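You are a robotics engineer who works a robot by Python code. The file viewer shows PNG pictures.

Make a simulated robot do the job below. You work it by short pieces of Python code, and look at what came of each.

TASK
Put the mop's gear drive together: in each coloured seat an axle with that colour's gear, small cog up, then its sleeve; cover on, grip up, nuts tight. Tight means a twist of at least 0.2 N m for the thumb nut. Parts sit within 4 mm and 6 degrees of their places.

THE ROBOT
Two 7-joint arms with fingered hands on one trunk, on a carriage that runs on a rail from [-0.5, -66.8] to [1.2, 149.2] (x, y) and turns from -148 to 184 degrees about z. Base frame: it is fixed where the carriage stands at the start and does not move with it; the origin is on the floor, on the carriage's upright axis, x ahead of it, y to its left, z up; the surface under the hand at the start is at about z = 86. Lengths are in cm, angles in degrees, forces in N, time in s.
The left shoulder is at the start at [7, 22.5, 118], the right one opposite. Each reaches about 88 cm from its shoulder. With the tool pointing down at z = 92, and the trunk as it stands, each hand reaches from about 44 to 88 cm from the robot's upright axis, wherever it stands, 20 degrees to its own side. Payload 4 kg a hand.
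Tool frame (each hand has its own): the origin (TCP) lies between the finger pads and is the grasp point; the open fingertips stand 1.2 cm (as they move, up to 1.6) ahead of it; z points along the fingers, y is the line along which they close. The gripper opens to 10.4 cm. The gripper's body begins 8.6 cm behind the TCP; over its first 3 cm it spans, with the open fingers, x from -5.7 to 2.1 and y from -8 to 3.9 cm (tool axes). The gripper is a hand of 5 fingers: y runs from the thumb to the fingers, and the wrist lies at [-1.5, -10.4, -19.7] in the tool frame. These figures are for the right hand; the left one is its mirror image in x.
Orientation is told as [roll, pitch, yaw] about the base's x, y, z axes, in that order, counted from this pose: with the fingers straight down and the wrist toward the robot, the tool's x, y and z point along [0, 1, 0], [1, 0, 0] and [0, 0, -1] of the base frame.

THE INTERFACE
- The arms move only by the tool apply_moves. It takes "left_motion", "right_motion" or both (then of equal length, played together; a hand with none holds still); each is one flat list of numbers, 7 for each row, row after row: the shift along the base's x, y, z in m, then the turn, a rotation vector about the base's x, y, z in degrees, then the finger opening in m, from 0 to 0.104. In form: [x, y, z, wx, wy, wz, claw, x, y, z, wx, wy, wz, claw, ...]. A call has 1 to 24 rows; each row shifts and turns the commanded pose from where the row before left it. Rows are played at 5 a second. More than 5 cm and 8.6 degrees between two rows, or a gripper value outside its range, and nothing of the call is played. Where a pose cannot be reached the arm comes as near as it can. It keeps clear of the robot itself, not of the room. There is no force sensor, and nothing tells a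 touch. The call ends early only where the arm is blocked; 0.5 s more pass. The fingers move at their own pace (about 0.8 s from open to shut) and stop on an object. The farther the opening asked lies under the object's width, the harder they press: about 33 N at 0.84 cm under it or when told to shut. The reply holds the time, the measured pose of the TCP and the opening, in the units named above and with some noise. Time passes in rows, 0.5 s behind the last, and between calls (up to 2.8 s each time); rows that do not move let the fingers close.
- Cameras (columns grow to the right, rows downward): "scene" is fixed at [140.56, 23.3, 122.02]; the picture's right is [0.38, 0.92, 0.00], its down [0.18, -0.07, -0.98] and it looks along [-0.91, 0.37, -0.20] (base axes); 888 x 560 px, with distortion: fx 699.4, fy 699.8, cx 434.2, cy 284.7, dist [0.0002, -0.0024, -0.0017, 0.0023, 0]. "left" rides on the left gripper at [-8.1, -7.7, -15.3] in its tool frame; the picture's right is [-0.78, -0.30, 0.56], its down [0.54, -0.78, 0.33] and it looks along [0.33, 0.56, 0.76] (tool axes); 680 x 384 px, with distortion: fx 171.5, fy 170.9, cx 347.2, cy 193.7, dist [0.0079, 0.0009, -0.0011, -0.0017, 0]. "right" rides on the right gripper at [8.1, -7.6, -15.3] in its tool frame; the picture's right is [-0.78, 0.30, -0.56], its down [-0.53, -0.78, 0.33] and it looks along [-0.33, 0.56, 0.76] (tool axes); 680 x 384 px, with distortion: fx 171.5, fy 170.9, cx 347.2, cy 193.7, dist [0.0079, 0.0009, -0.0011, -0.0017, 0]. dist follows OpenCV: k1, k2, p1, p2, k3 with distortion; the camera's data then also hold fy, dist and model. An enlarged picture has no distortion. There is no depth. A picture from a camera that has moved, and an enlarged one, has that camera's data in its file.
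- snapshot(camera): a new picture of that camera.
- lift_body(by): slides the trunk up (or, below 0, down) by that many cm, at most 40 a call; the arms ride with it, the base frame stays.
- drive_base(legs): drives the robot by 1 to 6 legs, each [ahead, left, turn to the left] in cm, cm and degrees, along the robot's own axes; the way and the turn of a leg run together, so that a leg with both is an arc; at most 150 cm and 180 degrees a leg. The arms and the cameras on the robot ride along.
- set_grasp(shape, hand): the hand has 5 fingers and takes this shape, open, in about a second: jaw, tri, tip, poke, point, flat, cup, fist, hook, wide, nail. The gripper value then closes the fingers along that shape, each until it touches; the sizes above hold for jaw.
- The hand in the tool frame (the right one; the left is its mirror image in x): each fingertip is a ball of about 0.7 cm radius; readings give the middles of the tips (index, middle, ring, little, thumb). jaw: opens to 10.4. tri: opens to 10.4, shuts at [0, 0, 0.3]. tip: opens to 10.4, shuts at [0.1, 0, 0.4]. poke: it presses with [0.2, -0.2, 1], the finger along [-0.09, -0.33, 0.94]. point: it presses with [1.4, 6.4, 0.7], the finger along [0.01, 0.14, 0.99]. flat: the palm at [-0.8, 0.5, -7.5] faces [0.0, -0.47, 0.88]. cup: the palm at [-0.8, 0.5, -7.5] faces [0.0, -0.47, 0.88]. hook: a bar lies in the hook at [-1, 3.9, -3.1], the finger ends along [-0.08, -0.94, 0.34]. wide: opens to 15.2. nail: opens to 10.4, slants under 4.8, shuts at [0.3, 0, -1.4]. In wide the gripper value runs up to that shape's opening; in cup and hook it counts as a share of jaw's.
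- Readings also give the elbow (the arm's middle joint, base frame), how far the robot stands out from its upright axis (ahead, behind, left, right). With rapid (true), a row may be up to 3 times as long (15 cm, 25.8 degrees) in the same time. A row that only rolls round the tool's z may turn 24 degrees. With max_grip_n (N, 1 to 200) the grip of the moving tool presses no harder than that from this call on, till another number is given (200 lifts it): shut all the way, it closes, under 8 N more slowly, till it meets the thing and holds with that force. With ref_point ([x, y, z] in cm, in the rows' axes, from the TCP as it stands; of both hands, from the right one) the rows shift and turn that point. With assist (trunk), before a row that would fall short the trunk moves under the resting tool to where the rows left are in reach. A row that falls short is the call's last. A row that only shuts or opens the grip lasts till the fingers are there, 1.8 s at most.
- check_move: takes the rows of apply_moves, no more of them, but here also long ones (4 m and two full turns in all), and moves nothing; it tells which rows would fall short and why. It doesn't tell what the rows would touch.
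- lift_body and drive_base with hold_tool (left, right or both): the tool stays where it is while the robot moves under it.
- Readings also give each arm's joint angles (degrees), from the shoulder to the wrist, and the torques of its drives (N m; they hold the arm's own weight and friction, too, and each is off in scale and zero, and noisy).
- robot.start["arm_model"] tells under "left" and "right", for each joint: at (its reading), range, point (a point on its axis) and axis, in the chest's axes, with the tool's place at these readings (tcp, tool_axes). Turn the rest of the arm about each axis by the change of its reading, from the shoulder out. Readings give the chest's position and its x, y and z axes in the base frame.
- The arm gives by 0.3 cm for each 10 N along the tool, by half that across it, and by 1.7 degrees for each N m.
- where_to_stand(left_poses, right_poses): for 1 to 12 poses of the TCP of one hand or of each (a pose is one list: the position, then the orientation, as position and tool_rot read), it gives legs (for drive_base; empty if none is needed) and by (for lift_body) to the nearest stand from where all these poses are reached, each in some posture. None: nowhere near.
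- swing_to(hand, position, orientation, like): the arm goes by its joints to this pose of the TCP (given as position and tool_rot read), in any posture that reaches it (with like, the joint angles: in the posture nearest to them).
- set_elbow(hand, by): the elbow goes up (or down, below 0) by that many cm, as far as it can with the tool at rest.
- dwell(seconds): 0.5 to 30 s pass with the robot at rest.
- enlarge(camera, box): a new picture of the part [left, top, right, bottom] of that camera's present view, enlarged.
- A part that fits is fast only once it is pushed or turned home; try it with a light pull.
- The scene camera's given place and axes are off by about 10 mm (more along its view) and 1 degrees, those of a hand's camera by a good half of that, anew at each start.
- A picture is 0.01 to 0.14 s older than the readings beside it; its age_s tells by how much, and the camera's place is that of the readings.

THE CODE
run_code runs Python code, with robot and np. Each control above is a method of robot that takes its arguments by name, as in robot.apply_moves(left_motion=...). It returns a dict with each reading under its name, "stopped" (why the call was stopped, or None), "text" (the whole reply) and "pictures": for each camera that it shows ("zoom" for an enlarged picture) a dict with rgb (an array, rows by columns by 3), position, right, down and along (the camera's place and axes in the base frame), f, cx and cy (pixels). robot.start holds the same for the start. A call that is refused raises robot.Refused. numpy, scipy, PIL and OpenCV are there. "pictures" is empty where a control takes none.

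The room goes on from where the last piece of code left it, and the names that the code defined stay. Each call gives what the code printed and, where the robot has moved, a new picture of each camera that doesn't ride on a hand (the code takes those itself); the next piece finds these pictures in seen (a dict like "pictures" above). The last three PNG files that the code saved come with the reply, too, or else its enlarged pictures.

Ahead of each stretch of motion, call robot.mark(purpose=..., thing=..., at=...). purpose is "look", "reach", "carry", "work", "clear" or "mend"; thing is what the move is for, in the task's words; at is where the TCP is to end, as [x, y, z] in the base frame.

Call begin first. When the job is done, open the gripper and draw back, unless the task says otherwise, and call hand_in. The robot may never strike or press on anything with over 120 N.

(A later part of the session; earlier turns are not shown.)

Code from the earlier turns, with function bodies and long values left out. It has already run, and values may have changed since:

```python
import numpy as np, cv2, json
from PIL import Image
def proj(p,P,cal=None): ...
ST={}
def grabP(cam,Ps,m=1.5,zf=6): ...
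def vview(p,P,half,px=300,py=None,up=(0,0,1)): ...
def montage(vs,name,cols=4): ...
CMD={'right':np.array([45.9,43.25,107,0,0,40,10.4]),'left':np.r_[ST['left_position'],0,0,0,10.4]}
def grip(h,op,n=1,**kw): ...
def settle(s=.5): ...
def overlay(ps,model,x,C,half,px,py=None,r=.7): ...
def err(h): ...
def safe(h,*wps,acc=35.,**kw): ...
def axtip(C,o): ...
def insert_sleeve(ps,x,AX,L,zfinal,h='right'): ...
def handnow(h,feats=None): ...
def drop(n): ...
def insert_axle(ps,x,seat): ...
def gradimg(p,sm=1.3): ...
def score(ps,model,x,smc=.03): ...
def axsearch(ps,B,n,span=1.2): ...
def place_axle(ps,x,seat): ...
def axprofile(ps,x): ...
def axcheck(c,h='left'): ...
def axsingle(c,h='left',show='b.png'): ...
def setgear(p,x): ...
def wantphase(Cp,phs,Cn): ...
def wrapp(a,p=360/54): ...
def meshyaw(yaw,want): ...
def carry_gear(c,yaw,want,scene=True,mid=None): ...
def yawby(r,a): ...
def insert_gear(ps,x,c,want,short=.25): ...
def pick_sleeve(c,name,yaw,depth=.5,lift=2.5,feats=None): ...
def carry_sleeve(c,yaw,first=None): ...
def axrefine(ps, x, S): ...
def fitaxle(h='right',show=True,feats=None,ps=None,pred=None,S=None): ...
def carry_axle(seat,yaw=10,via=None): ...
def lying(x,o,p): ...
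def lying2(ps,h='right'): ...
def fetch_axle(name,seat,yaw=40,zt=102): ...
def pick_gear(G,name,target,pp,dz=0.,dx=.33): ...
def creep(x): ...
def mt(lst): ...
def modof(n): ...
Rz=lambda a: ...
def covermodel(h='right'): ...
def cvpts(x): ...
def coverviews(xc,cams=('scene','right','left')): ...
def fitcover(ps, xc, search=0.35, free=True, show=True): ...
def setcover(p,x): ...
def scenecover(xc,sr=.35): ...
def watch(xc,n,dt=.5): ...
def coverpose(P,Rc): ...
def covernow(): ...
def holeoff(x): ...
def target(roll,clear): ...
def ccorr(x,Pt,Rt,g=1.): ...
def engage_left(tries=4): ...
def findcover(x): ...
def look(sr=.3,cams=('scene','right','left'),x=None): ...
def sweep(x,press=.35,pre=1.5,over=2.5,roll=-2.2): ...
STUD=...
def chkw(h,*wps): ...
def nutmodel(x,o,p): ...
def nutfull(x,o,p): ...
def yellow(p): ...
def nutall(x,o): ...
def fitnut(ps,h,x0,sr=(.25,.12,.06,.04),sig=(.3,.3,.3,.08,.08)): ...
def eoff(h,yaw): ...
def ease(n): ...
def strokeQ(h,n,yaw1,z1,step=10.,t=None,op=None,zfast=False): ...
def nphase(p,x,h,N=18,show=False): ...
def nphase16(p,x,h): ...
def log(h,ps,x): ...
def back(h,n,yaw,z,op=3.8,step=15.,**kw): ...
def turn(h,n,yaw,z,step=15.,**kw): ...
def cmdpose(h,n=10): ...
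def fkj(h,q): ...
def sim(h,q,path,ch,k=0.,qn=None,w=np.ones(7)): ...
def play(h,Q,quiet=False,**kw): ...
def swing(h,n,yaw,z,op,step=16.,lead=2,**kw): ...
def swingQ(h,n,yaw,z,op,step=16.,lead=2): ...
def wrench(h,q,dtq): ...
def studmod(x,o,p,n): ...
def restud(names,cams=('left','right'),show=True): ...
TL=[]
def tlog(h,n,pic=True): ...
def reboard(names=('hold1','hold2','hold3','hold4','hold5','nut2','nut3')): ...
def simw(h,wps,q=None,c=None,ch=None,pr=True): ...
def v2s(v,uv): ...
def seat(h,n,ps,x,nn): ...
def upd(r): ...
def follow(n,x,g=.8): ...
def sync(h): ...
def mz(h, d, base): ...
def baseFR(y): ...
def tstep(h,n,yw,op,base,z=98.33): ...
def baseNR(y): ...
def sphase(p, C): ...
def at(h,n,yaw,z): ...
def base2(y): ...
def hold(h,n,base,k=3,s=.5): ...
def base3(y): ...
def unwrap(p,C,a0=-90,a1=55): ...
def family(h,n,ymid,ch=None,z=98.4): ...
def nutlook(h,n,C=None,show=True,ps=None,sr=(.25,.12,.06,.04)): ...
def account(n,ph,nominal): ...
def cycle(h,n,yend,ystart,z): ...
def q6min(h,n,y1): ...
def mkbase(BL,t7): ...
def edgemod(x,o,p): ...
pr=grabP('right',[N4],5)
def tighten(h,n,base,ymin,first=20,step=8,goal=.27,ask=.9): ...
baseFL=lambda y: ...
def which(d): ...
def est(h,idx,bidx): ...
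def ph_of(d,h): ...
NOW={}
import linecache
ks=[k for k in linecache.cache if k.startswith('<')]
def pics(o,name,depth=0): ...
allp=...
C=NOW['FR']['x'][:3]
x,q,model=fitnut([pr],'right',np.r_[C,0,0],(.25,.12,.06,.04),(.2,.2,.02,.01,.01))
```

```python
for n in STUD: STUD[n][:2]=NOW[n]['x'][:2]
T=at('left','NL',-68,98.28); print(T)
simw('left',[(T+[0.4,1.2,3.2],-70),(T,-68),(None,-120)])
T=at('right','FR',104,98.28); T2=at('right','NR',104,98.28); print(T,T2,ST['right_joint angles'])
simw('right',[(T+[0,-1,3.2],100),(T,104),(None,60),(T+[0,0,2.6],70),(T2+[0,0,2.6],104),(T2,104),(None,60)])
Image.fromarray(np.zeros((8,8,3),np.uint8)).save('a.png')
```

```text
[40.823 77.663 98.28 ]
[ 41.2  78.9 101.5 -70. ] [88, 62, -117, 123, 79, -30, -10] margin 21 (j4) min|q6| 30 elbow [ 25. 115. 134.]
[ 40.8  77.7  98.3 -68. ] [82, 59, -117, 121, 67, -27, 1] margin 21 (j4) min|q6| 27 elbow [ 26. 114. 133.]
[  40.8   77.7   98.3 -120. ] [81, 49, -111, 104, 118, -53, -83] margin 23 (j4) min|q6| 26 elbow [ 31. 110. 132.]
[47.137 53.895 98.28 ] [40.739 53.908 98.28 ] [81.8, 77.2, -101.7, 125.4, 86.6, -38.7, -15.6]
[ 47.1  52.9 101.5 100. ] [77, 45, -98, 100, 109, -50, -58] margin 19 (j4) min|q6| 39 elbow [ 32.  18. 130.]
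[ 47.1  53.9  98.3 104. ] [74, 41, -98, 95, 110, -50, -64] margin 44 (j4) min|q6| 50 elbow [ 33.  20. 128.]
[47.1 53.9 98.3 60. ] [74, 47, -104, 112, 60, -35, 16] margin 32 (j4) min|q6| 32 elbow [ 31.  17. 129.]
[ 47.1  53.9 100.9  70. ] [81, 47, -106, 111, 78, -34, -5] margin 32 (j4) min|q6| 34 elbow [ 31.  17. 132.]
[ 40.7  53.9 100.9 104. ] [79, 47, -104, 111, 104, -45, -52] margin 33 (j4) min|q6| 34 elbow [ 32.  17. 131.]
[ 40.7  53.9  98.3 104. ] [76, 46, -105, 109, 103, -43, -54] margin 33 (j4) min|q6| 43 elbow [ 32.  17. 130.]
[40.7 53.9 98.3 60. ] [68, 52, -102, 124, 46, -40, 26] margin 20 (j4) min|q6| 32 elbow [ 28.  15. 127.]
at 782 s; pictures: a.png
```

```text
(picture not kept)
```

```python
T=at('left','NL',-68,98.28)
robot.mark(purpose='reach',thing='thumb nut (near left), second round of tightening',at=T.round(1).tolist())
safe('left',(T+[0.1,0.3,3.0],[0,0,-68],3.8,18,1.),(T,[0,0,-68],3.8,5))
print('sync',sync('left').round(2)); dA=tlog('left','NL'); print(dA['it'])
montage([vview(p,dA['x'][:3],3.5,500,500) for p in dA['ps']],'a.png')
```

```text
left t 784.6 10 rows p [40.81, 77.86, 98.19] err [-0.01  0.2  -0.09] rot [0.0, -0.1, -68.2] open 3.74 q [81, 60, -116, 121, 67, -28, 0] cz 136.1
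sync [-0.08  0.02  0.07]
yaw -68 err -0.2 op 3.74 tq [11.0, 1.73, 6.64, 2.26, -0.25, 0.87, -0.13] tips [[-0.75, 2.58], [0.88, 2.63], [-0.02, -2.7]] ph -9.0 nut [-0.05  0.03 -0.21] tool [0.06 0.18] hc [-0.06  0.1  -0.06]
[ 0.057  0.184 -0.098]
at 785 s; pictures: scene, a.png
```

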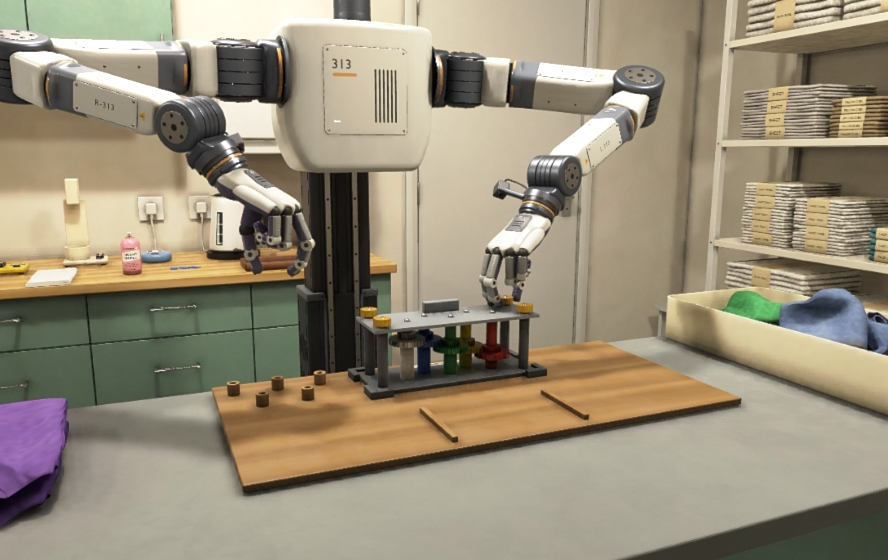

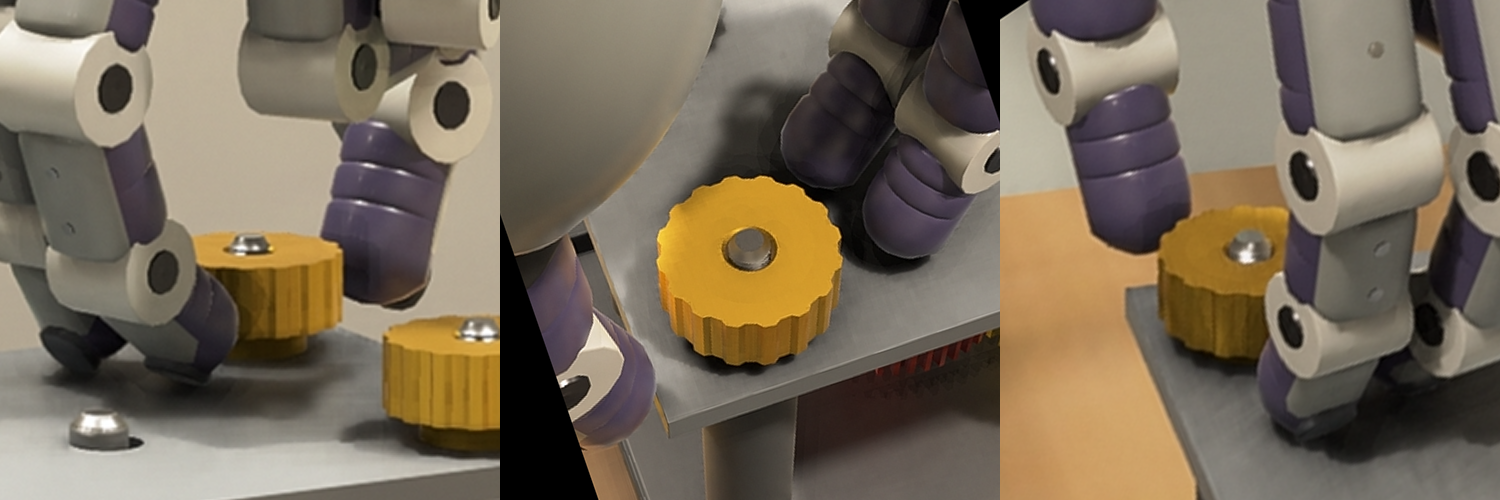

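```python
def openbase(bidx):
    Y=np.array([TL[i]['cmd'][5] for i in bidx]); A=np.array([TL[i]['tq'] for i in bidx]); co=[np.polyfit(Y,A[:,j],1) for j in range(7)]
    return lambda y: np.r_[[np.polyval(c,y) for c in co[:6]],A[:,6].mean()]
def tighten2(h,n,base,ymin,first=18,step=8,goal=.31,advmax=11,ask=.9):
    z=CMD[h][2]; yw=CMD[h][5]-first; ph=TL[-1]['ph']; adv=0; tw=[]; why='range'; low=0
    swing(h,n,yw,z,ask,step=10,lead=0,quiet=True,max_grip_n=200); sync(h); since=0
    for it in range(12):
        d=tlog(h,n); w,ft=mz(h,d,base(yw)); da=(ph-d['ph']+4)%22.5-4; adv+=da; ph=d['ph']; tw.append(-w[5]); th=d['tips'][2,0]
        print('   t %.1f nut on by %.1f twist %.2f F %s thumb %.2f'%(d['t'],adv,tw[-1],ft.round(1),th))
        if len(tw)>1 and np.mean(tw[-2:])>=goal and adv>4: why='goal'; break
        if adv>=advmax: why='advance'; break
        low=low+1 if d['op']<1.1 else 0
        if abs(d['it'][0])>.55 or d['op']<.7 or low>2 or th>.3: why='grip off centre'; break
        if it>1 and th>-.05 and tw[-1]>.26 and adv>4: why='thumb at its limit'; break
        if low or th<-.42 and since<2: settle(.5); since+=1
        elif yw-step<ymin: break
        else: yw-=step; swing(h,n,yw,z,ask,step=10,lead=0,quiet=True); sync(h); since=0
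    print(why); return adv,tw,why
STUD['NL'][:2]=(STUD['NL'][:2]+dA['x'][:2])/2; CMD['left'][2]=98.28
bNL=openbase([54,60,61,67,len(TL)-1])
robot.mark(purpose='work',thing='thumb nut (near left): tighten',at=[float(STUD['NL'][0]),float(STUD['NL'][1]),98.3])
adv,tw,why=tighten2('left','NL',bNL,-119)
grip('left',3.8,quiet=True); sync('left')
dB=tlog('left','NL')
print(adv,np.round(tw,2),why)
p=grabP('scene',[[44,52,87],[44,80,99]],5); Image.fromarray(vview(p,np.array([44,65,94.]),18,1400,850)['rgb']).save('a.png')
```

```text
yaw -86 err 0.1 op 1.41 tq [12.15, 0.15, 7.33, 3.21, 0.46, 0.84, -0.12] tips [[-0.91, 1.43], [0.96, 1.31], [-0.27, -1.35]] ph -9.3 nut [ 0.16 -0.12 -0.22] tool [-0.    0.27] hc [0.16 0.09 0.03]
   t 786.4 nut on by 0.4 twist 0.10 F [-1.2  3.1 -0.7] thumb -0.27
yaw -94 err 0.0 op 1.52 tq [12.28, 1.13, 6.7, 2.18, 0.29, 0.06, -0.23] tips [[-0.86, 1.51], [0.96, 1.31], [-0.43, -1.31]] ph -10.4 nut [ 0.14 -0.11 -0.24] tool [0.   0.25] hc [0.16 0.05 0.03]
   t 787.3 nut on by 1.5 twist 0.20 F [-1.4 -0.4 -0.8] thumb -0.43
yaw -94 err 0.3 op 1.52 tq [12.74, 1.77, 6.92, 2.79, 0.3, 0.13, -0.18] tips [[-0.86, 1.51], [0.96, 1.31], [-0.43, -1.31]] ph -9.7 nut [-0.08  0.01 -0.29] tool [0.01 0.22] hc [-0.07  0.14 -0.08]
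   t 787.8 nut on by 0.8 twist 0.17 F [-1.9 -0.7 -2.6] thumb -0.43
yaw -94 err 0.4 op 1.51 tq [13.37, 1.76, 6.53, 2.63, 0.21, 0.21, -0.21] tips [[-0.86, 1.51], [0.96, 1.31], [-0.29, -1.26]] ph -9.5 nut [ 0.01 -0.04 -0.27] tool [0.02 0.22] hc [ 0.01  0.09 -0.06]
   t 788.3 nut on by 0.6 twist 0.17 F [-1.5 -0.8 -1.9] thumb -0.29
yaw -102 err 0.6 op 1.47 tq [12.12, 1.29, 5.65, 2.47, 0.37, -0.38, -0.34] tips [[-0.86, 1.51], [0.96, 1.31], [-0.18, -1.44]] ph 7.5 nut [ 0.06 -0.07 -0.2 ] tool [-0.04  0.18] hc [ 0.18  0.01 -0.03]
   t 789.1 nut on by 6.1 twist 0.37 F [-2.7 -0.4  0.5] thumb -0.18
yaw -110 err 0.4 op 1.28 tq [13.44, 4.44, 5.23, 0.79, -0.09, -1.35, -0.06] tips [[-0.99, 1.31], [0.9, 0.92], [1.18, 0.49]] ph 3.1 nut [-0.43  0.24 -0.32] tool [-0.2  -0.28] hc [-0.47 -0.18 -0.08]
   t 789.9 nut on by 10.4 twist 0.11 F [-5.6 -7.2 -2.9] thumb 1.18
grip off centre
yaw -110 err 0.1 op 3.99 tq [13.74, 1.34, 6.81, 1.41, 0.2, 0.32, -0.07] tips [[-0.9, 2.66], [0.87, 2.55], [-0.1, -2.71]] ph 3.0 nut [-0.44  0.25 -0.3 ] tool [-0.02  0.01] hc [-0.45  0.14 -0.16]
10.399980334699308 [0.1  0.2  0.17 0.17 0.37 0.11] grip off centre
at 791 s; pictures: scene, a.png
```

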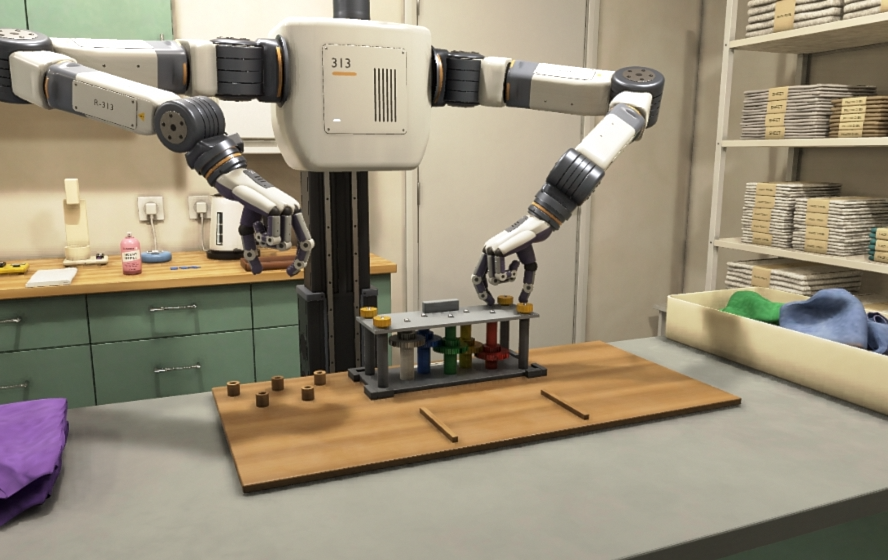

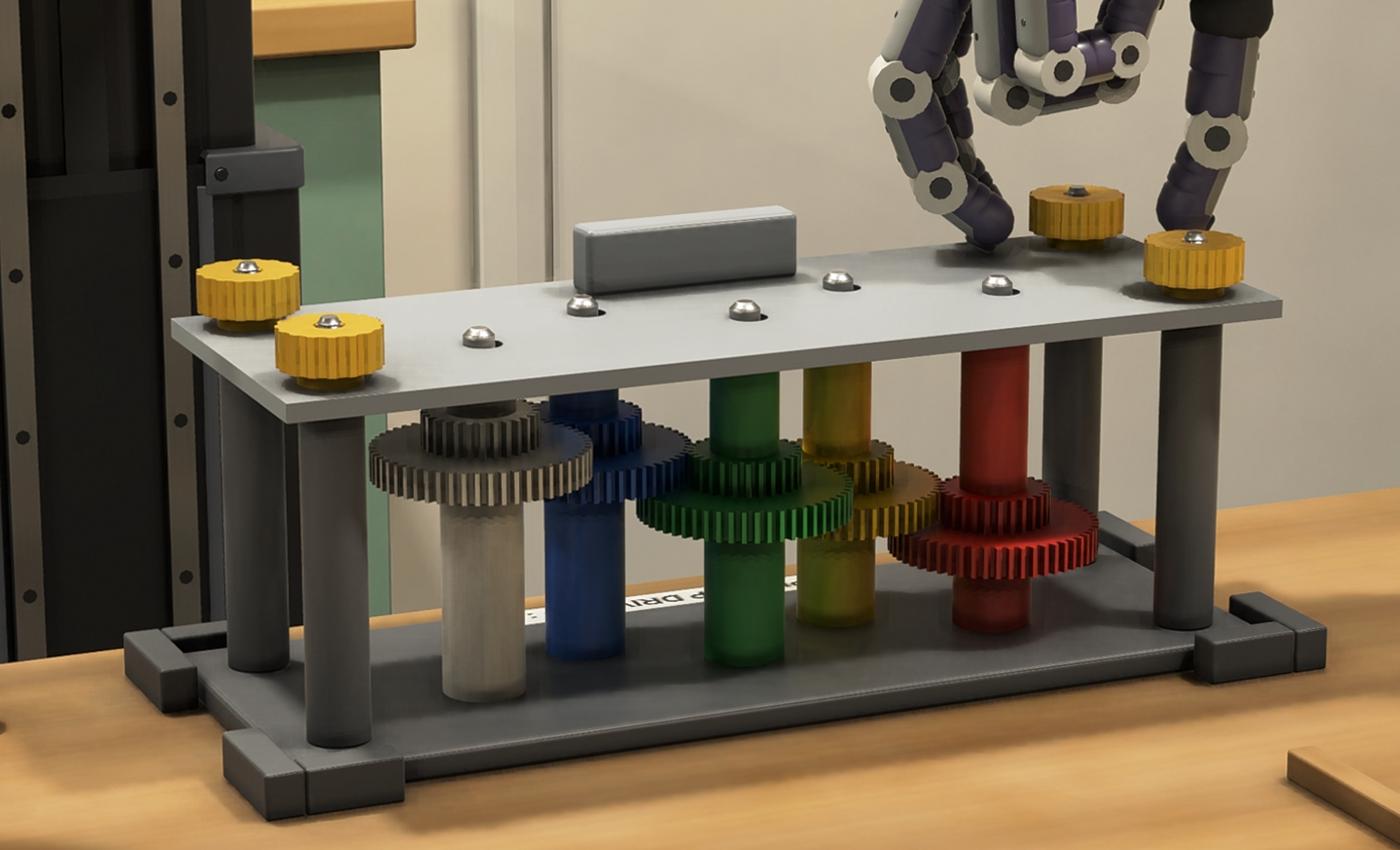

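```python
x,y=CMD['left'][:2]
robot.mark(purpose='clear',thing='thumb nut (near left)',at=[44,93,108])
safe('left',([x,y,102.5],None,3.8,8,1.0),([44,93,108],[0,0,-95],7,18))
T=at('right','FR',104,98.28)
robot.mark(purpose='reach',thing='thumb nut (far right), second round of tightening',at=T.round(1).tolist())
safe('right',(T+[0,-.3,3.0],[0,0,104],3.8,18,1.),(T,[0,0,104],3.8,5))
print('sync',sync('right').round(2)); dA=tlog('right','FR'); print(dA['it'])
montage([vview(p,dA['x'][:3],3.5,500,500) for p in dA['ps']],'a.png')
```

```text
left t 793.9 10 rows p [43.93, 93.06, 108.09] err [-0.07  0.06  0.09] rot [0.2, -0.3, -94.9] open 7.09 q [91, 74, -106, 104, 124, -62, -78] cz 136.5
right t 796.4 10 rows p [47.23, 53.89, 98.27] err [ 0.09 -0.01 -0.01] rot [0.2, -0.1, 104.1] open 3.75 q [72, 41, -97, 95, 109, -51, -64] cz 136.4
sync [ 0.01  0.02 -0.  ]
yaw 104 err 0.1 op 3.75 tq [15.0, 1.98, 6.02, 1.3, 0.67, 0.29, -0.02] tips [[0.9, 2.61], [-0.93, 2.62], [0.03, -2.68]] ph 6.4 nut [-0.01 -0.01 -0.21] tool [0.03 0.15] hc [ 0.04 -0.05  0.07]
[ 0.031  0.148 -0.034]
at 796 s; pictures: scene, a.png
```

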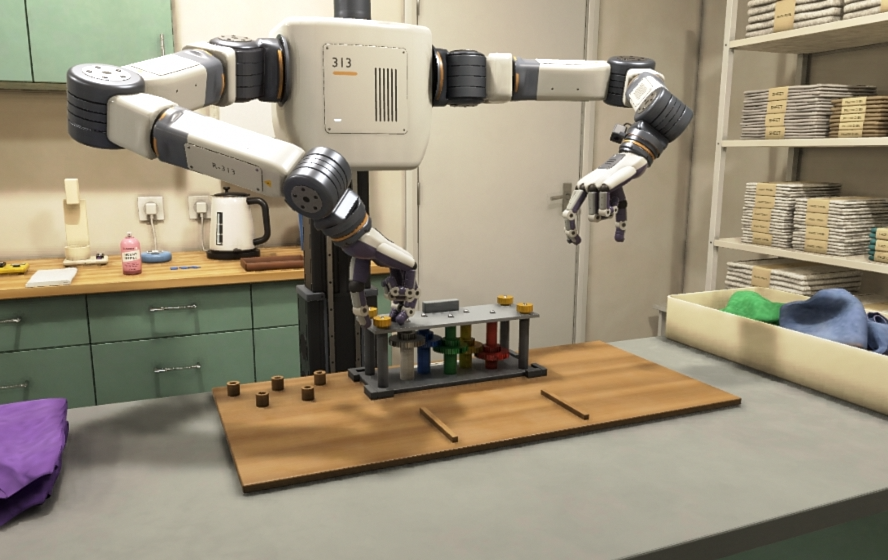

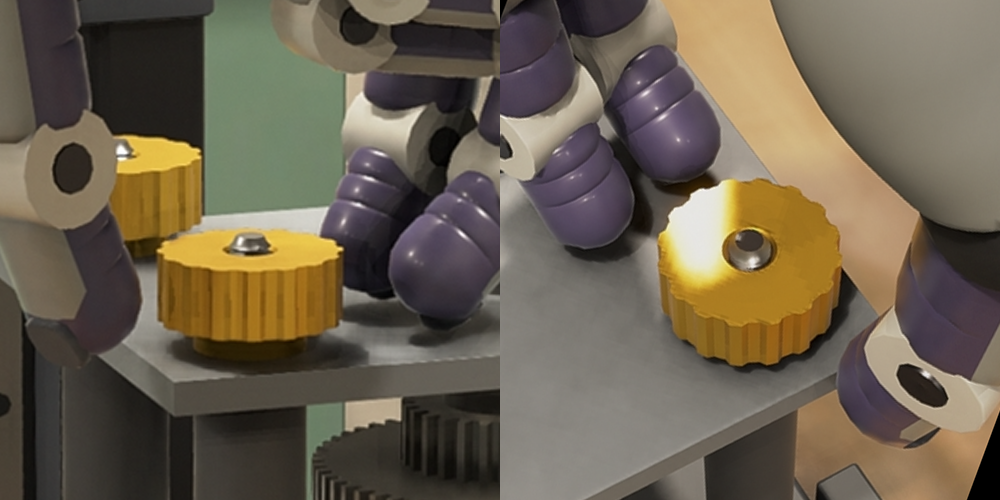

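```python
print([(y,base2(y).round(2).tolist()) for y in (104,86,70)])
def tighten3(h,n,base,ymin,first=16,step=8,goal=.30,advmin=4.5,advmax=9,ask=.9):
    z=CMD[h][2]; yw=CMD[h][5]-first; ph=TL[-1]['ph']; adv=0; tw=[]; why='range'; low=0
    swing(h,n,yw,z,ask,step=10,lead=0,quiet=True,max_grip_n=200); sync(h); since=0
    for it in range(12):
        d=tlog(h,n); w,ft=mz(h,d,base(yw)); da=(ph-d['ph']+4)%22.5-4; adv+=da; ph=d['ph']; tw.append(-w[5]); th=d['tips'][2,0]
        print('   t %.1f nut on by %.1f twist %.2f F %s thumb %.2f'%(d['t'],adv,tw[-1],ft.round(1),th))
        if tw[-1]>=goal and adv>=advmin or len(tw)>1 and min(tw[-2:])>=goal: why='goal'; break
        if adv>=advmax: why='advance'; break
        low=low+1 if d['op']<1.1 else 0
        if abs(d['it'][0])>.55 or d['op']<.7 or low>2 or th>.3: why='grip off centre'; break
        if it>1 and th>-.12 and tw[-1]>.26 and adv>4: why='thumb at its limit'; break
        if low or th<-.42 and since<2: settle(.5); since+=1
        elif yw-step<ymin: break
        else: yw-=step; swing(h,n,yw,z,ask,step=10,lead=0,quiet=True); sync(h); since=0
    print(why); return adv,tw,why
bo=dA['tq']-base2(104); bo[:4]*=.5; bo[4:]*=.5; print(bo.round(2)); bFR=lambda y: base2(y)+bo
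CMD['right'][2]=98.28
robot.mark(purpose='work',thing='thumb nut (far right): tighten',at=[float(STUD['FR'][0]),float(STUD['FR'][1]),98.3])
adv,tw,why=tighten3('right','FR',bFR,64)
grip('right',3.8,quiet=True); sync('right')
dB=tlog('right','FR')
print(adv,np.round(tw,2),why)
p=grabP('scene',[[44,52,87],[44,80,99]],5); Image.fromarray(vview(p,np.array([44,65,94.]),18,1400,850)['rgb']).save('a.png')
```

```text
[(104, [14.4, 2.6, 5.9, 1.2, 0.65, 0.05, 0.03]), (86, [13.51, 2.24, 5.63, 1.56, 0.56, 0.23, 0.03]), (70, [12.63, 2.27, 5.46, 2.37, 0.43, 0.41, 0.03])]
[ 0.3  -0.31  0.06  0.05  0.01  0.12 -0.02]
yaw 88 err 0.4 op 1.44 tq [14.25, 1.83, 6.13, 2.75, 1.25, 0.17, 0.16] tips [[1.03, 1.41], [-0.97, 1.5], [-0.33, -1.58]] ph 6.1 nut [-0.01 -0.01 -0.23] tool [0.08 0.19] hc [ 0.13 -0.14 -0.04]
   t 798.2 nut on by 0.4 twist 0.05 F [ 2.6 -0.3 -3.4] thumb -0.33
yaw 80 err 0.3 op 1.52 tq [13.33, 1.91, 5.75, 2.59, 0.91, 0.65, 0.25] tips [[1.03, 1.41], [-0.97, 1.5], [-0.44, -1.51]] ph 5.7 nut [-0.03 -0.01 -0.23] tool [0.18 0.2 ] hc [ 0.18 -0.1  -0.03]
   t 799.1 nut on by 0.7 twist 0.23 F [ 1.3  0.7 -0.9] thumb -0.44
yaw 80 err 0.4 op 1.45 tq [13.61, 1.29, 5.86, 2.39, 1.19, 0.46, 0.23] tips [[1.15, 1.54], [-1.01, 1.41], [-0.44, -1.51]] ph 5.3 nut [-0.02 -0.01 -0.23] tool [0.2  0.22] hc [ 0.2  -0.14 -0.02]
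   t 799.6 nut on by 1.1 twist 0.18 F [ 1.8  0.4 -1.6] thumb -0.44
yaw 80 err 0.4 op 1.5 tq [13.14, 0.83, 6.05, 2.65, 1.22, 0.4, 0.28] tips [[1.0, 1.62], [-0.92, 1.45], [-0.23, -1.45]] ph 5.9 nut [-0.02 -0.01 -0.22] tool [0.23 0.22] hc [ 0.23 -0.13  0.  ]
   t 800.1 nut on by 0.5 twist 0.21 F [ 2.3  0.8 -1.6] thumb -0.23
yaw 72 err 0.3 op 1.2 tq [15.31, 6.2, 5.83, 0.58, 0.0, -0.3, -0.05] tips [[0.69, 0.57], [-0.93, 0.78], [1.38, 0.88]] ph 4.3 nut [ 0.01 -0.09 -0.2 ] tool [-0.28 -0.43] hc [-0.12  0.5  -0.01]
   t 801.0 nut on by 2.2 twist 0.12 F [-2.8 -7.7 -5.3] thumb 1.38
grip off centre
yaw 72 err 0.2 op 3.84 tq [14.12, 2.03, 6.39, 1.2, 0.32, 0.63, -0.01] tips [[0.92, 2.61], [-0.91, 2.7], [-0.08, -2.85]] ph 6.0 nut [ 0.04 -0.05 -0.2 ] tool [-0.11  0.05] hc [-0.03  0.04  0.07]
2.175977576297515 [0.05 0.23 0.18 0.21 0.12] grip off centre
at 802 s; pictures: scene, a.png
```

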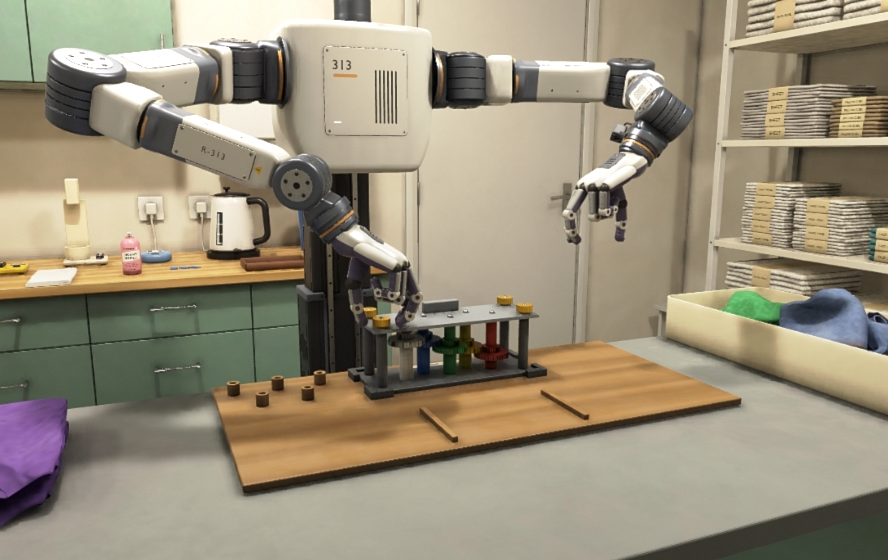

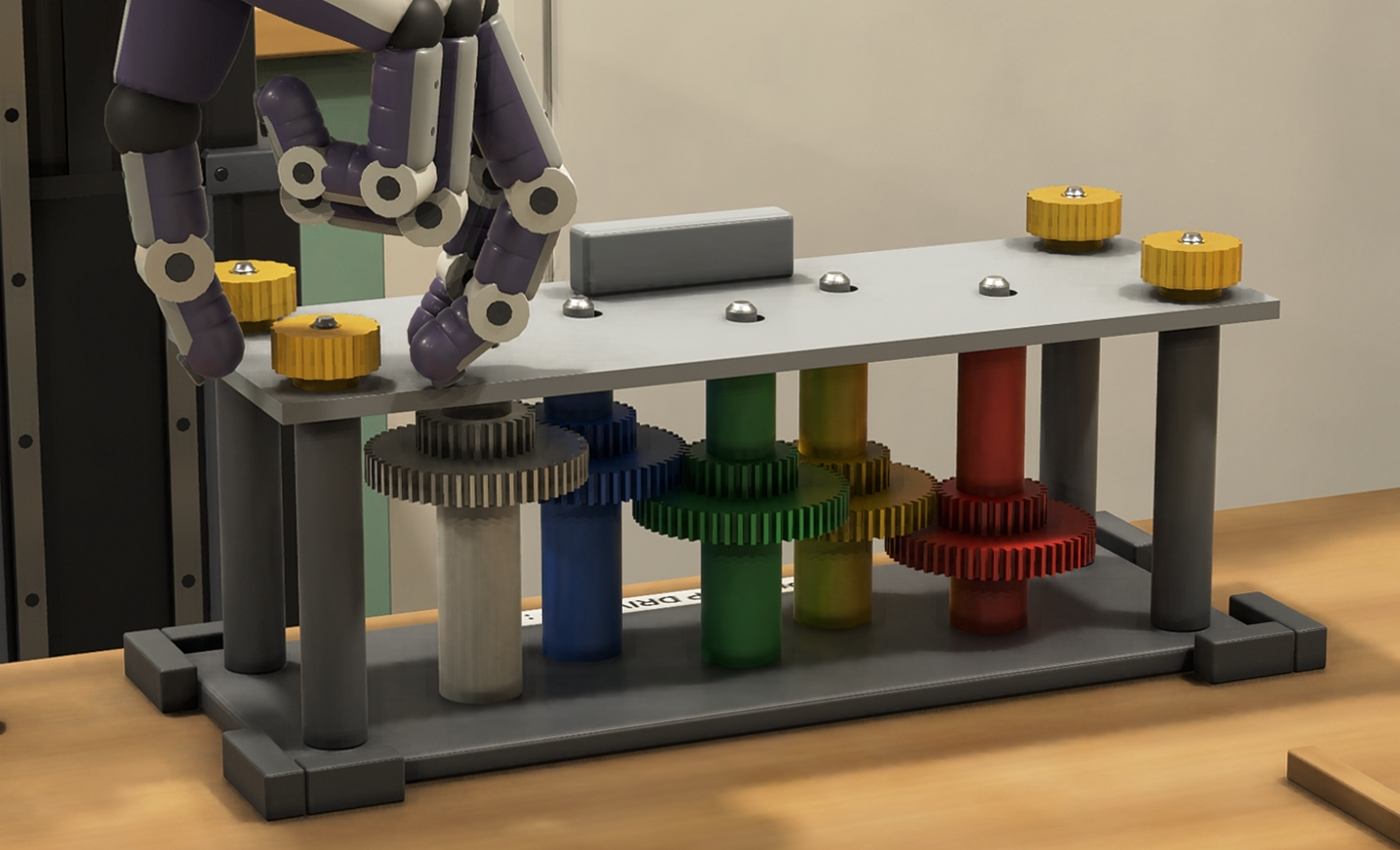

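```python
print('FR'); est('right',range(len(TL)-6,len(TL)),[len(TL)-7,len(TL)-1,29])
dF=dB['x'][:2]-STUD['FR'][:2]; print(dF)
for n in ('FR','NR'): STUD[n][:2]+=dF
T=at('right','NR',106,98.28); c=CMD['right'][:3].copy()
robot.mark(purpose='reach',thing='thumb nut (near right), second round of tightening',at=T.round(1).tolist())
safe('right',(c+[0,0,2.6],[0,0,76],None,8,1.),(T+[0.1,0,2.6],[0,0,106],None,12,1.),(T,[0,0,106],None,5))
print('sync',sync('right').round(2)); dA=tlog('right','NR'); print(dA['it'])
montage([vview(p,dA['x'][:3],3.5,500,500) for p in dA['ps']],'a.png')
```

```text
FR
100 y88 ph 6.1 twist 0.04 F [ 3.5  0.  -2.6] tilt [0. 0.] d7 0.18 err 0.4
101 y80 ph 5.7 twist 0.21 F [2.7 1.1 0. ] tilt [ 0.01 -0.01] d7 0.27 err 0.3
102 y80 ph 5.3 twist 0.16 F [ 3.1  0.7 -0.6] tilt [0.   0.01] d7 0.25 err 0.4
103 y80 ph 5.9 twist 0.18 F [ 3.6  1.1 -0.7] tilt [-0.    0.01] d7 0.30 err 0.4
104 y72 ph 4.3 twist 0.05 F [-0.7 -8.  -4.7] tilt [ 0.01 -0.01] d7 -0.03 err 0.3
105 y72 ph 6.0 twist 0.01 F [0. 0. 0.] tilt [-0. -0.] d7 0.01 err 0.2
[ 0.037 -0.052]
right t 804.6 9 rows p [40.76, 53.91, 98.35] err [-0.02  0.06  0.07] rot [-0.1, 0.1, 106.0] open 3.82 q [74, 46, -103, 108, 103, -46, -57] cz 136.2
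sync [-0.04  0.   -0.01]
yaw 106 err 0.0 op 3.82 tq [13.25, 2.84, 6.0, 1.86, 0.6, 0.4, -0.01] tips [[0.92, 2.61], [-0.91, 2.7], [-0.08, -2.84]] ph -5.1 nut [-0.02 -0.03 -0.21] tool [0.06 0.17] hc [ 0.1  -0.06  0.11]
[ 0.058  0.166 -0.009]
at 805 s; pictures: scene, a.png
```

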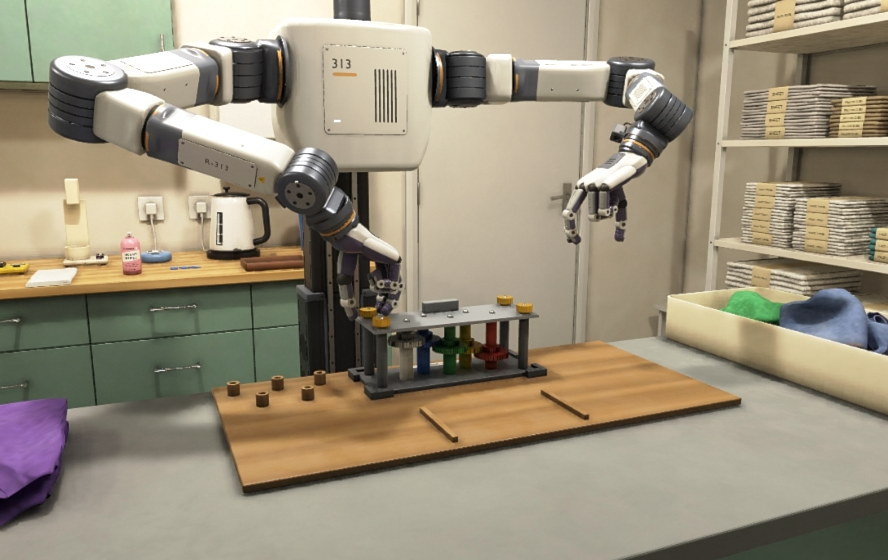

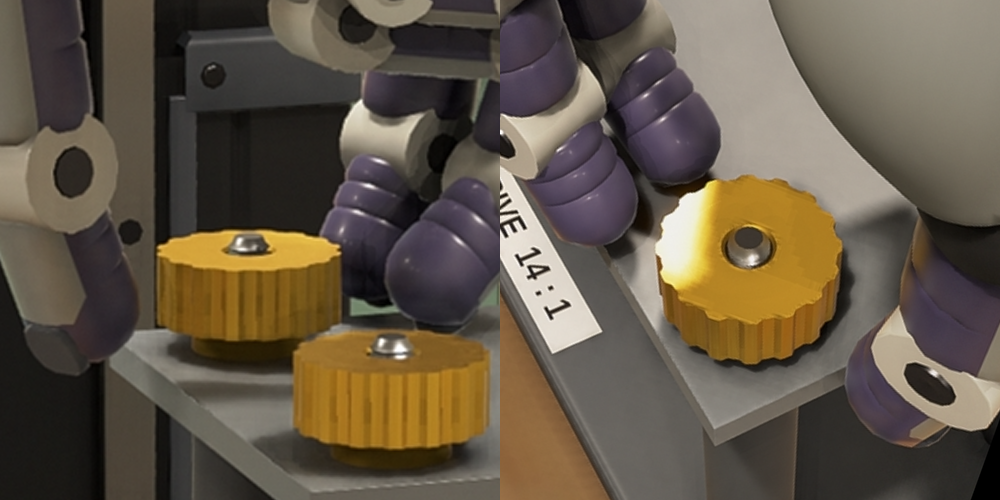

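```python
bo=(dA['tq']-base3(106))*.5; print(bo.round(2),[(y,base3(y).round(2).tolist()) for y in (106,86,70)]); bNR=lambda y: base3(y)+bo
STUD['NR'][:2]=dA['x'][:2]; CMD['right'][2]=98.28
robot.mark(purpose='work',thing='thumb nut (near right): tighten',at=[float(STUD['NR'][0]),float(STUD['NR'][1]),98.3])
adv,tw,why=tighten3('right','NR',bNR,64,first=19,step=7)
grip('right',3.8,quiet=True); sync('right')
dB=tlog('right','NR')
print(adv,np.round(tw,2),why)
p=grabP('scene',[[44,52,87],[44,80,99]],5); Image.fromarray(vview(p,np.array([44,65,94.]),18,1400,850)['rgb']).save('a.png')
```

```text
[ 0.03  0.37  0.4   0.13 -0.01  0.1  -0.02] [(106, [13.2, 2.1, 5.2, 1.6, 0.62, 0.2, 0.04]), (86, [12.39, 1.74, 5.02, 1.69, 0.51, 0.34, 0.04]), (70, [11.53, 2.05, 4.86, 2.47, 0.4, 0.45, 0.04])]
yaw 87 err 0.4 op 1.54 tq [13.89, 2.07, 7.58, 1.85, 0.65, 1.49, 0.05] tips [[0.89, 1.39], [-1.08, 1.45], [-0.63, -1.43]] ph -5.4 nut [ 0.03  0.04 -0.23] tool [-0.2   0.24] hc [-0.16 -0.09  0.04]
   t 806.3 nut on by 0.2 twist 0.09 F [-2.1  2.4 -3. ] thumb -0.63
yaw 87 err 0.5 op 1.51 tq [14.28, 1.32, 7.07, 1.95, 0.83, 1.06, 0.15] tips [[1.02, 1.41], [-0.81, 1.48], [-0.48, -1.61]] ph -5.8 nut [ 0.02  0.03 -0.23] tool [-0.05  0.2 ] hc [-0.02 -0.06  0.04]
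   t 806.8 nut on by 0.6 twist 0.15 F [-0.8  1.4 -3.3] thumb -0.48
yaw 87 err 0.6 op 1.5 tq [13.8, 1.4, 6.96, 2.38, 0.81, 1.11, 0.17] tips [[1.02, 1.41], [-0.81, 1.48], [-0.29, -1.63]] ph -5.5 nut [ 0.02  0.04 -0.23] tool [-0.02  0.21] hc [ 0.01 -0.07  0.06]
   t 807.3 nut on by 0.4 twist 0.15 F [-0.3  1.8 -3.2] thumb -0.29
yaw 80 err 0.8 op 1.51 tq [13.12, 3.12, 6.8, 1.3, 0.29, 1.02, 0.21] tips [[1.02, 1.41], [-0.86, 1.57], [-0.43, -1.61]] ph -5.8 nut [ 0.01  0.04 -0.23] tool [-0.1   0.24] hc [-0.07 -0.09  0.03]
   t 808.1 nut on by 0.7 twist 0.32 F [-2.2  0.5 -1.8] thumb -0.43
yaw 80 err 1.1 op 1.51 tq [13.21, 2.13, 6.54, 1.41, 0.38, 0.82, 0.25] tips [[1.02, 1.41], [-0.81, 1.65], [-0.27, -1.55]] ph -5.6 nut [ 0.01  0.04 -0.23] tool [-0.08  0.23] hc [-0.05 -0.08  0.03]
   t 808.6 nut on by 0.4 twist 0.33 F [-1.5  0.8 -1.2] thumb -0.27
goal
yaw 80 err 0.5 op 3.8 tq [12.22, 2.64, 5.64, 2.0, 0.36, 0.56, 0.01] tips [[0.95, 2.63], [-0.79, 2.69], [0.02, -2.68]] ph -5.2 nut [ 0.01  0.03 -0.21] tool [-0.06  0.16] hc [-0.04  0.03  0.05]
0.4365989305743314 [0.09 0.15 0.15 0.32 0.33] goal
at 810 s; pictures: scene, a.png
```

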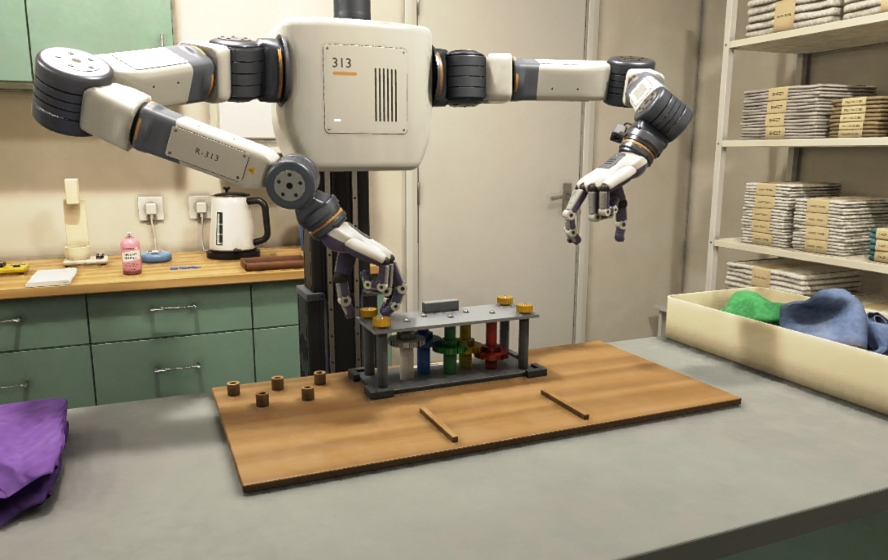

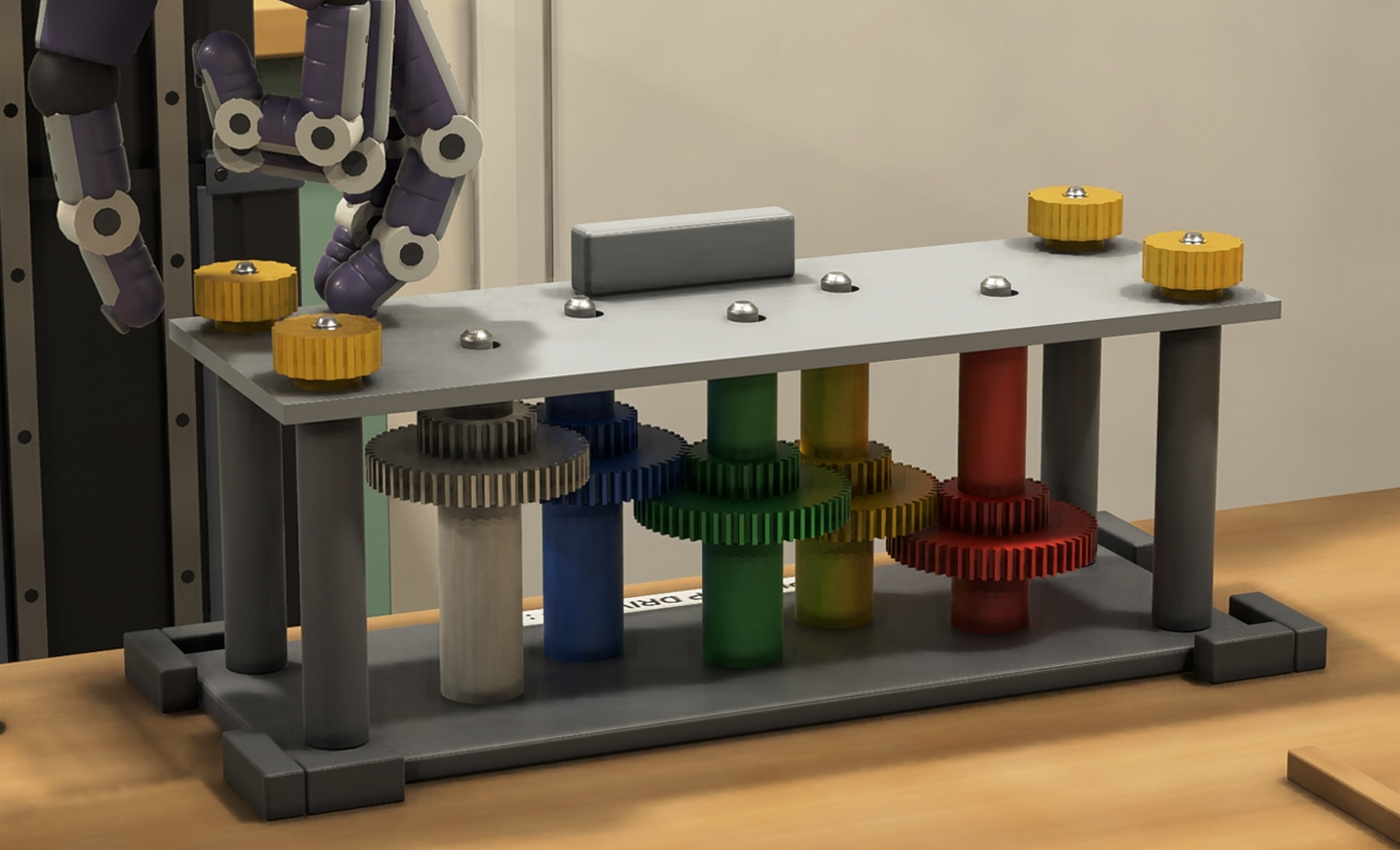

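```python
c=CMD['right'][:3].copy()
robot.mark(purpose='clear',thing='thumb nut (near right)',at=[42,39,108])
safe('right',(c+[0,0,4.],None,3.8,8,1.),([42,39,108],[0,0,66],7,18))
for n in ['NR','FR','NL','FL']:
    C=np.r_[STUD[n][:2],98.39]; p=grabP('scene',[C-2,C+2],6)
    x,q,model=fitnut([p],'right',np.r_[C,0,0],(.25,.12,.06,.04),(.05,.2,.2,.01,.01)); print(n,x[:3].round(2),sphase(p,x[:3]))
print(ST['left_position'],ST['left_opening'],ST['right_position'],ST['right_opening'])
p=grabP('scene',[[44,52,87],[44,80,99]],5); Image.fromarray(vview(p,np.array([44,65,94.]),18,1400,850)['rgb']).save('a.png')
p=grabP('right',[[38,52,87],[50,80,99],[38,80,87],[50,52,99]],3); Image.fromarray(vview(p,np.array([44,66,94.]),17,1000,760)['rgb']).save('b.png')
```

```text
right t 812.5 10 rows p [41.98, 39.04, 107.92] err [-0.02  0.04 -0.08] rot [0.1, -0.1, 66.4] open 7.02 q [84, 78, -100, 124, 97, -43, -29] cz 136.3
NR [40.8  53.95 98.39] (np.float64(-5.1), np.float64(0.033), 215)
FR [47.16 53.92 98.38] (np.float64(6.4), np.float64(0.028), 205)
NL [40.79 77.6  98.36] (np.float64(3.0), np.float64(0.027), 204)
FL [47.24 77.53 98.38] (np.float64(-10.5), np.float64(0.023), 204)
[44.04, 93.09, 108.15] 7.09 [41.98, 39.04, 107.92] 7.02
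at 812 s; pictures: scene, a.png, b.png
```

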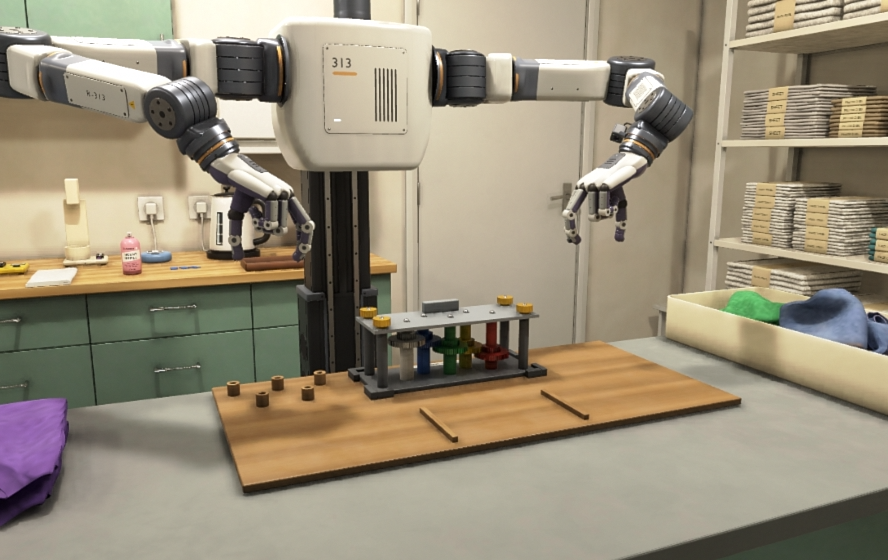

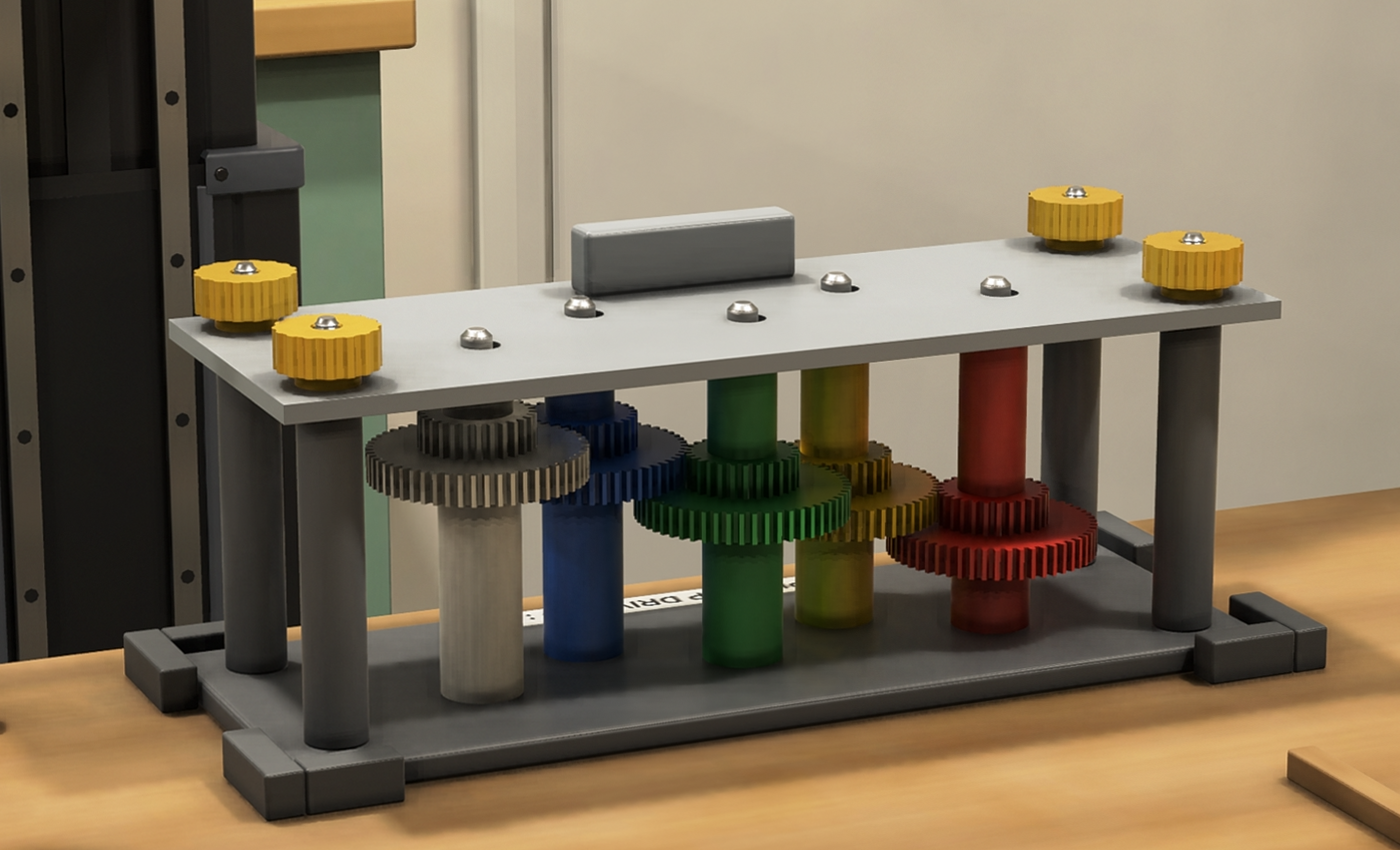

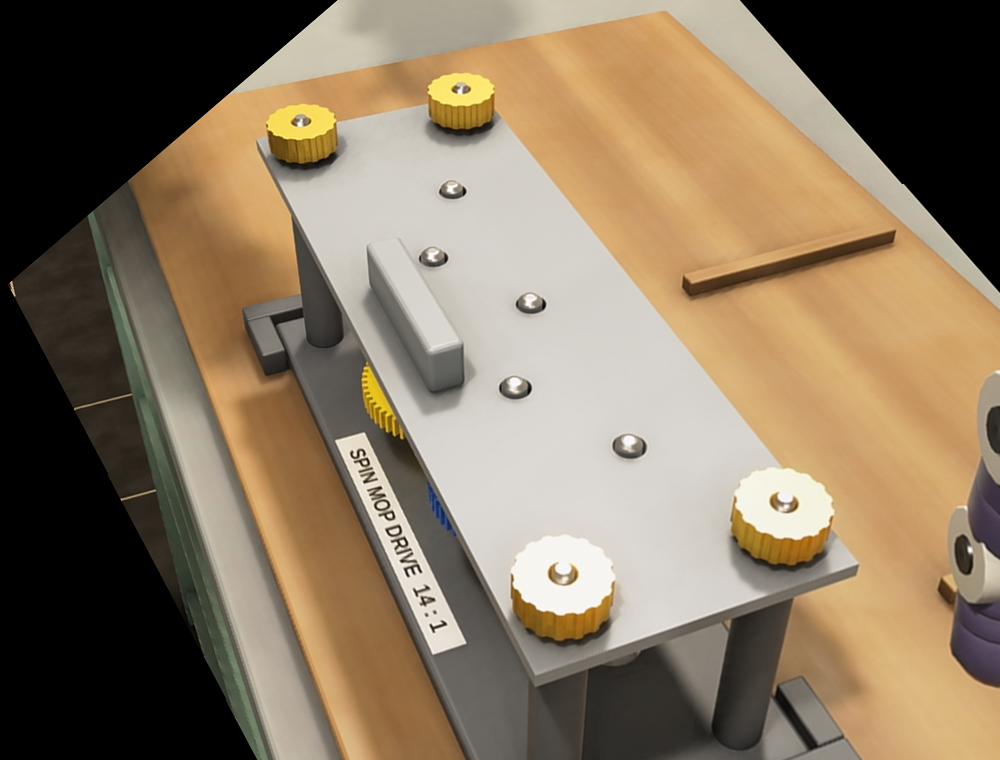

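Request:
hand_in()

```text
Handed in.
```

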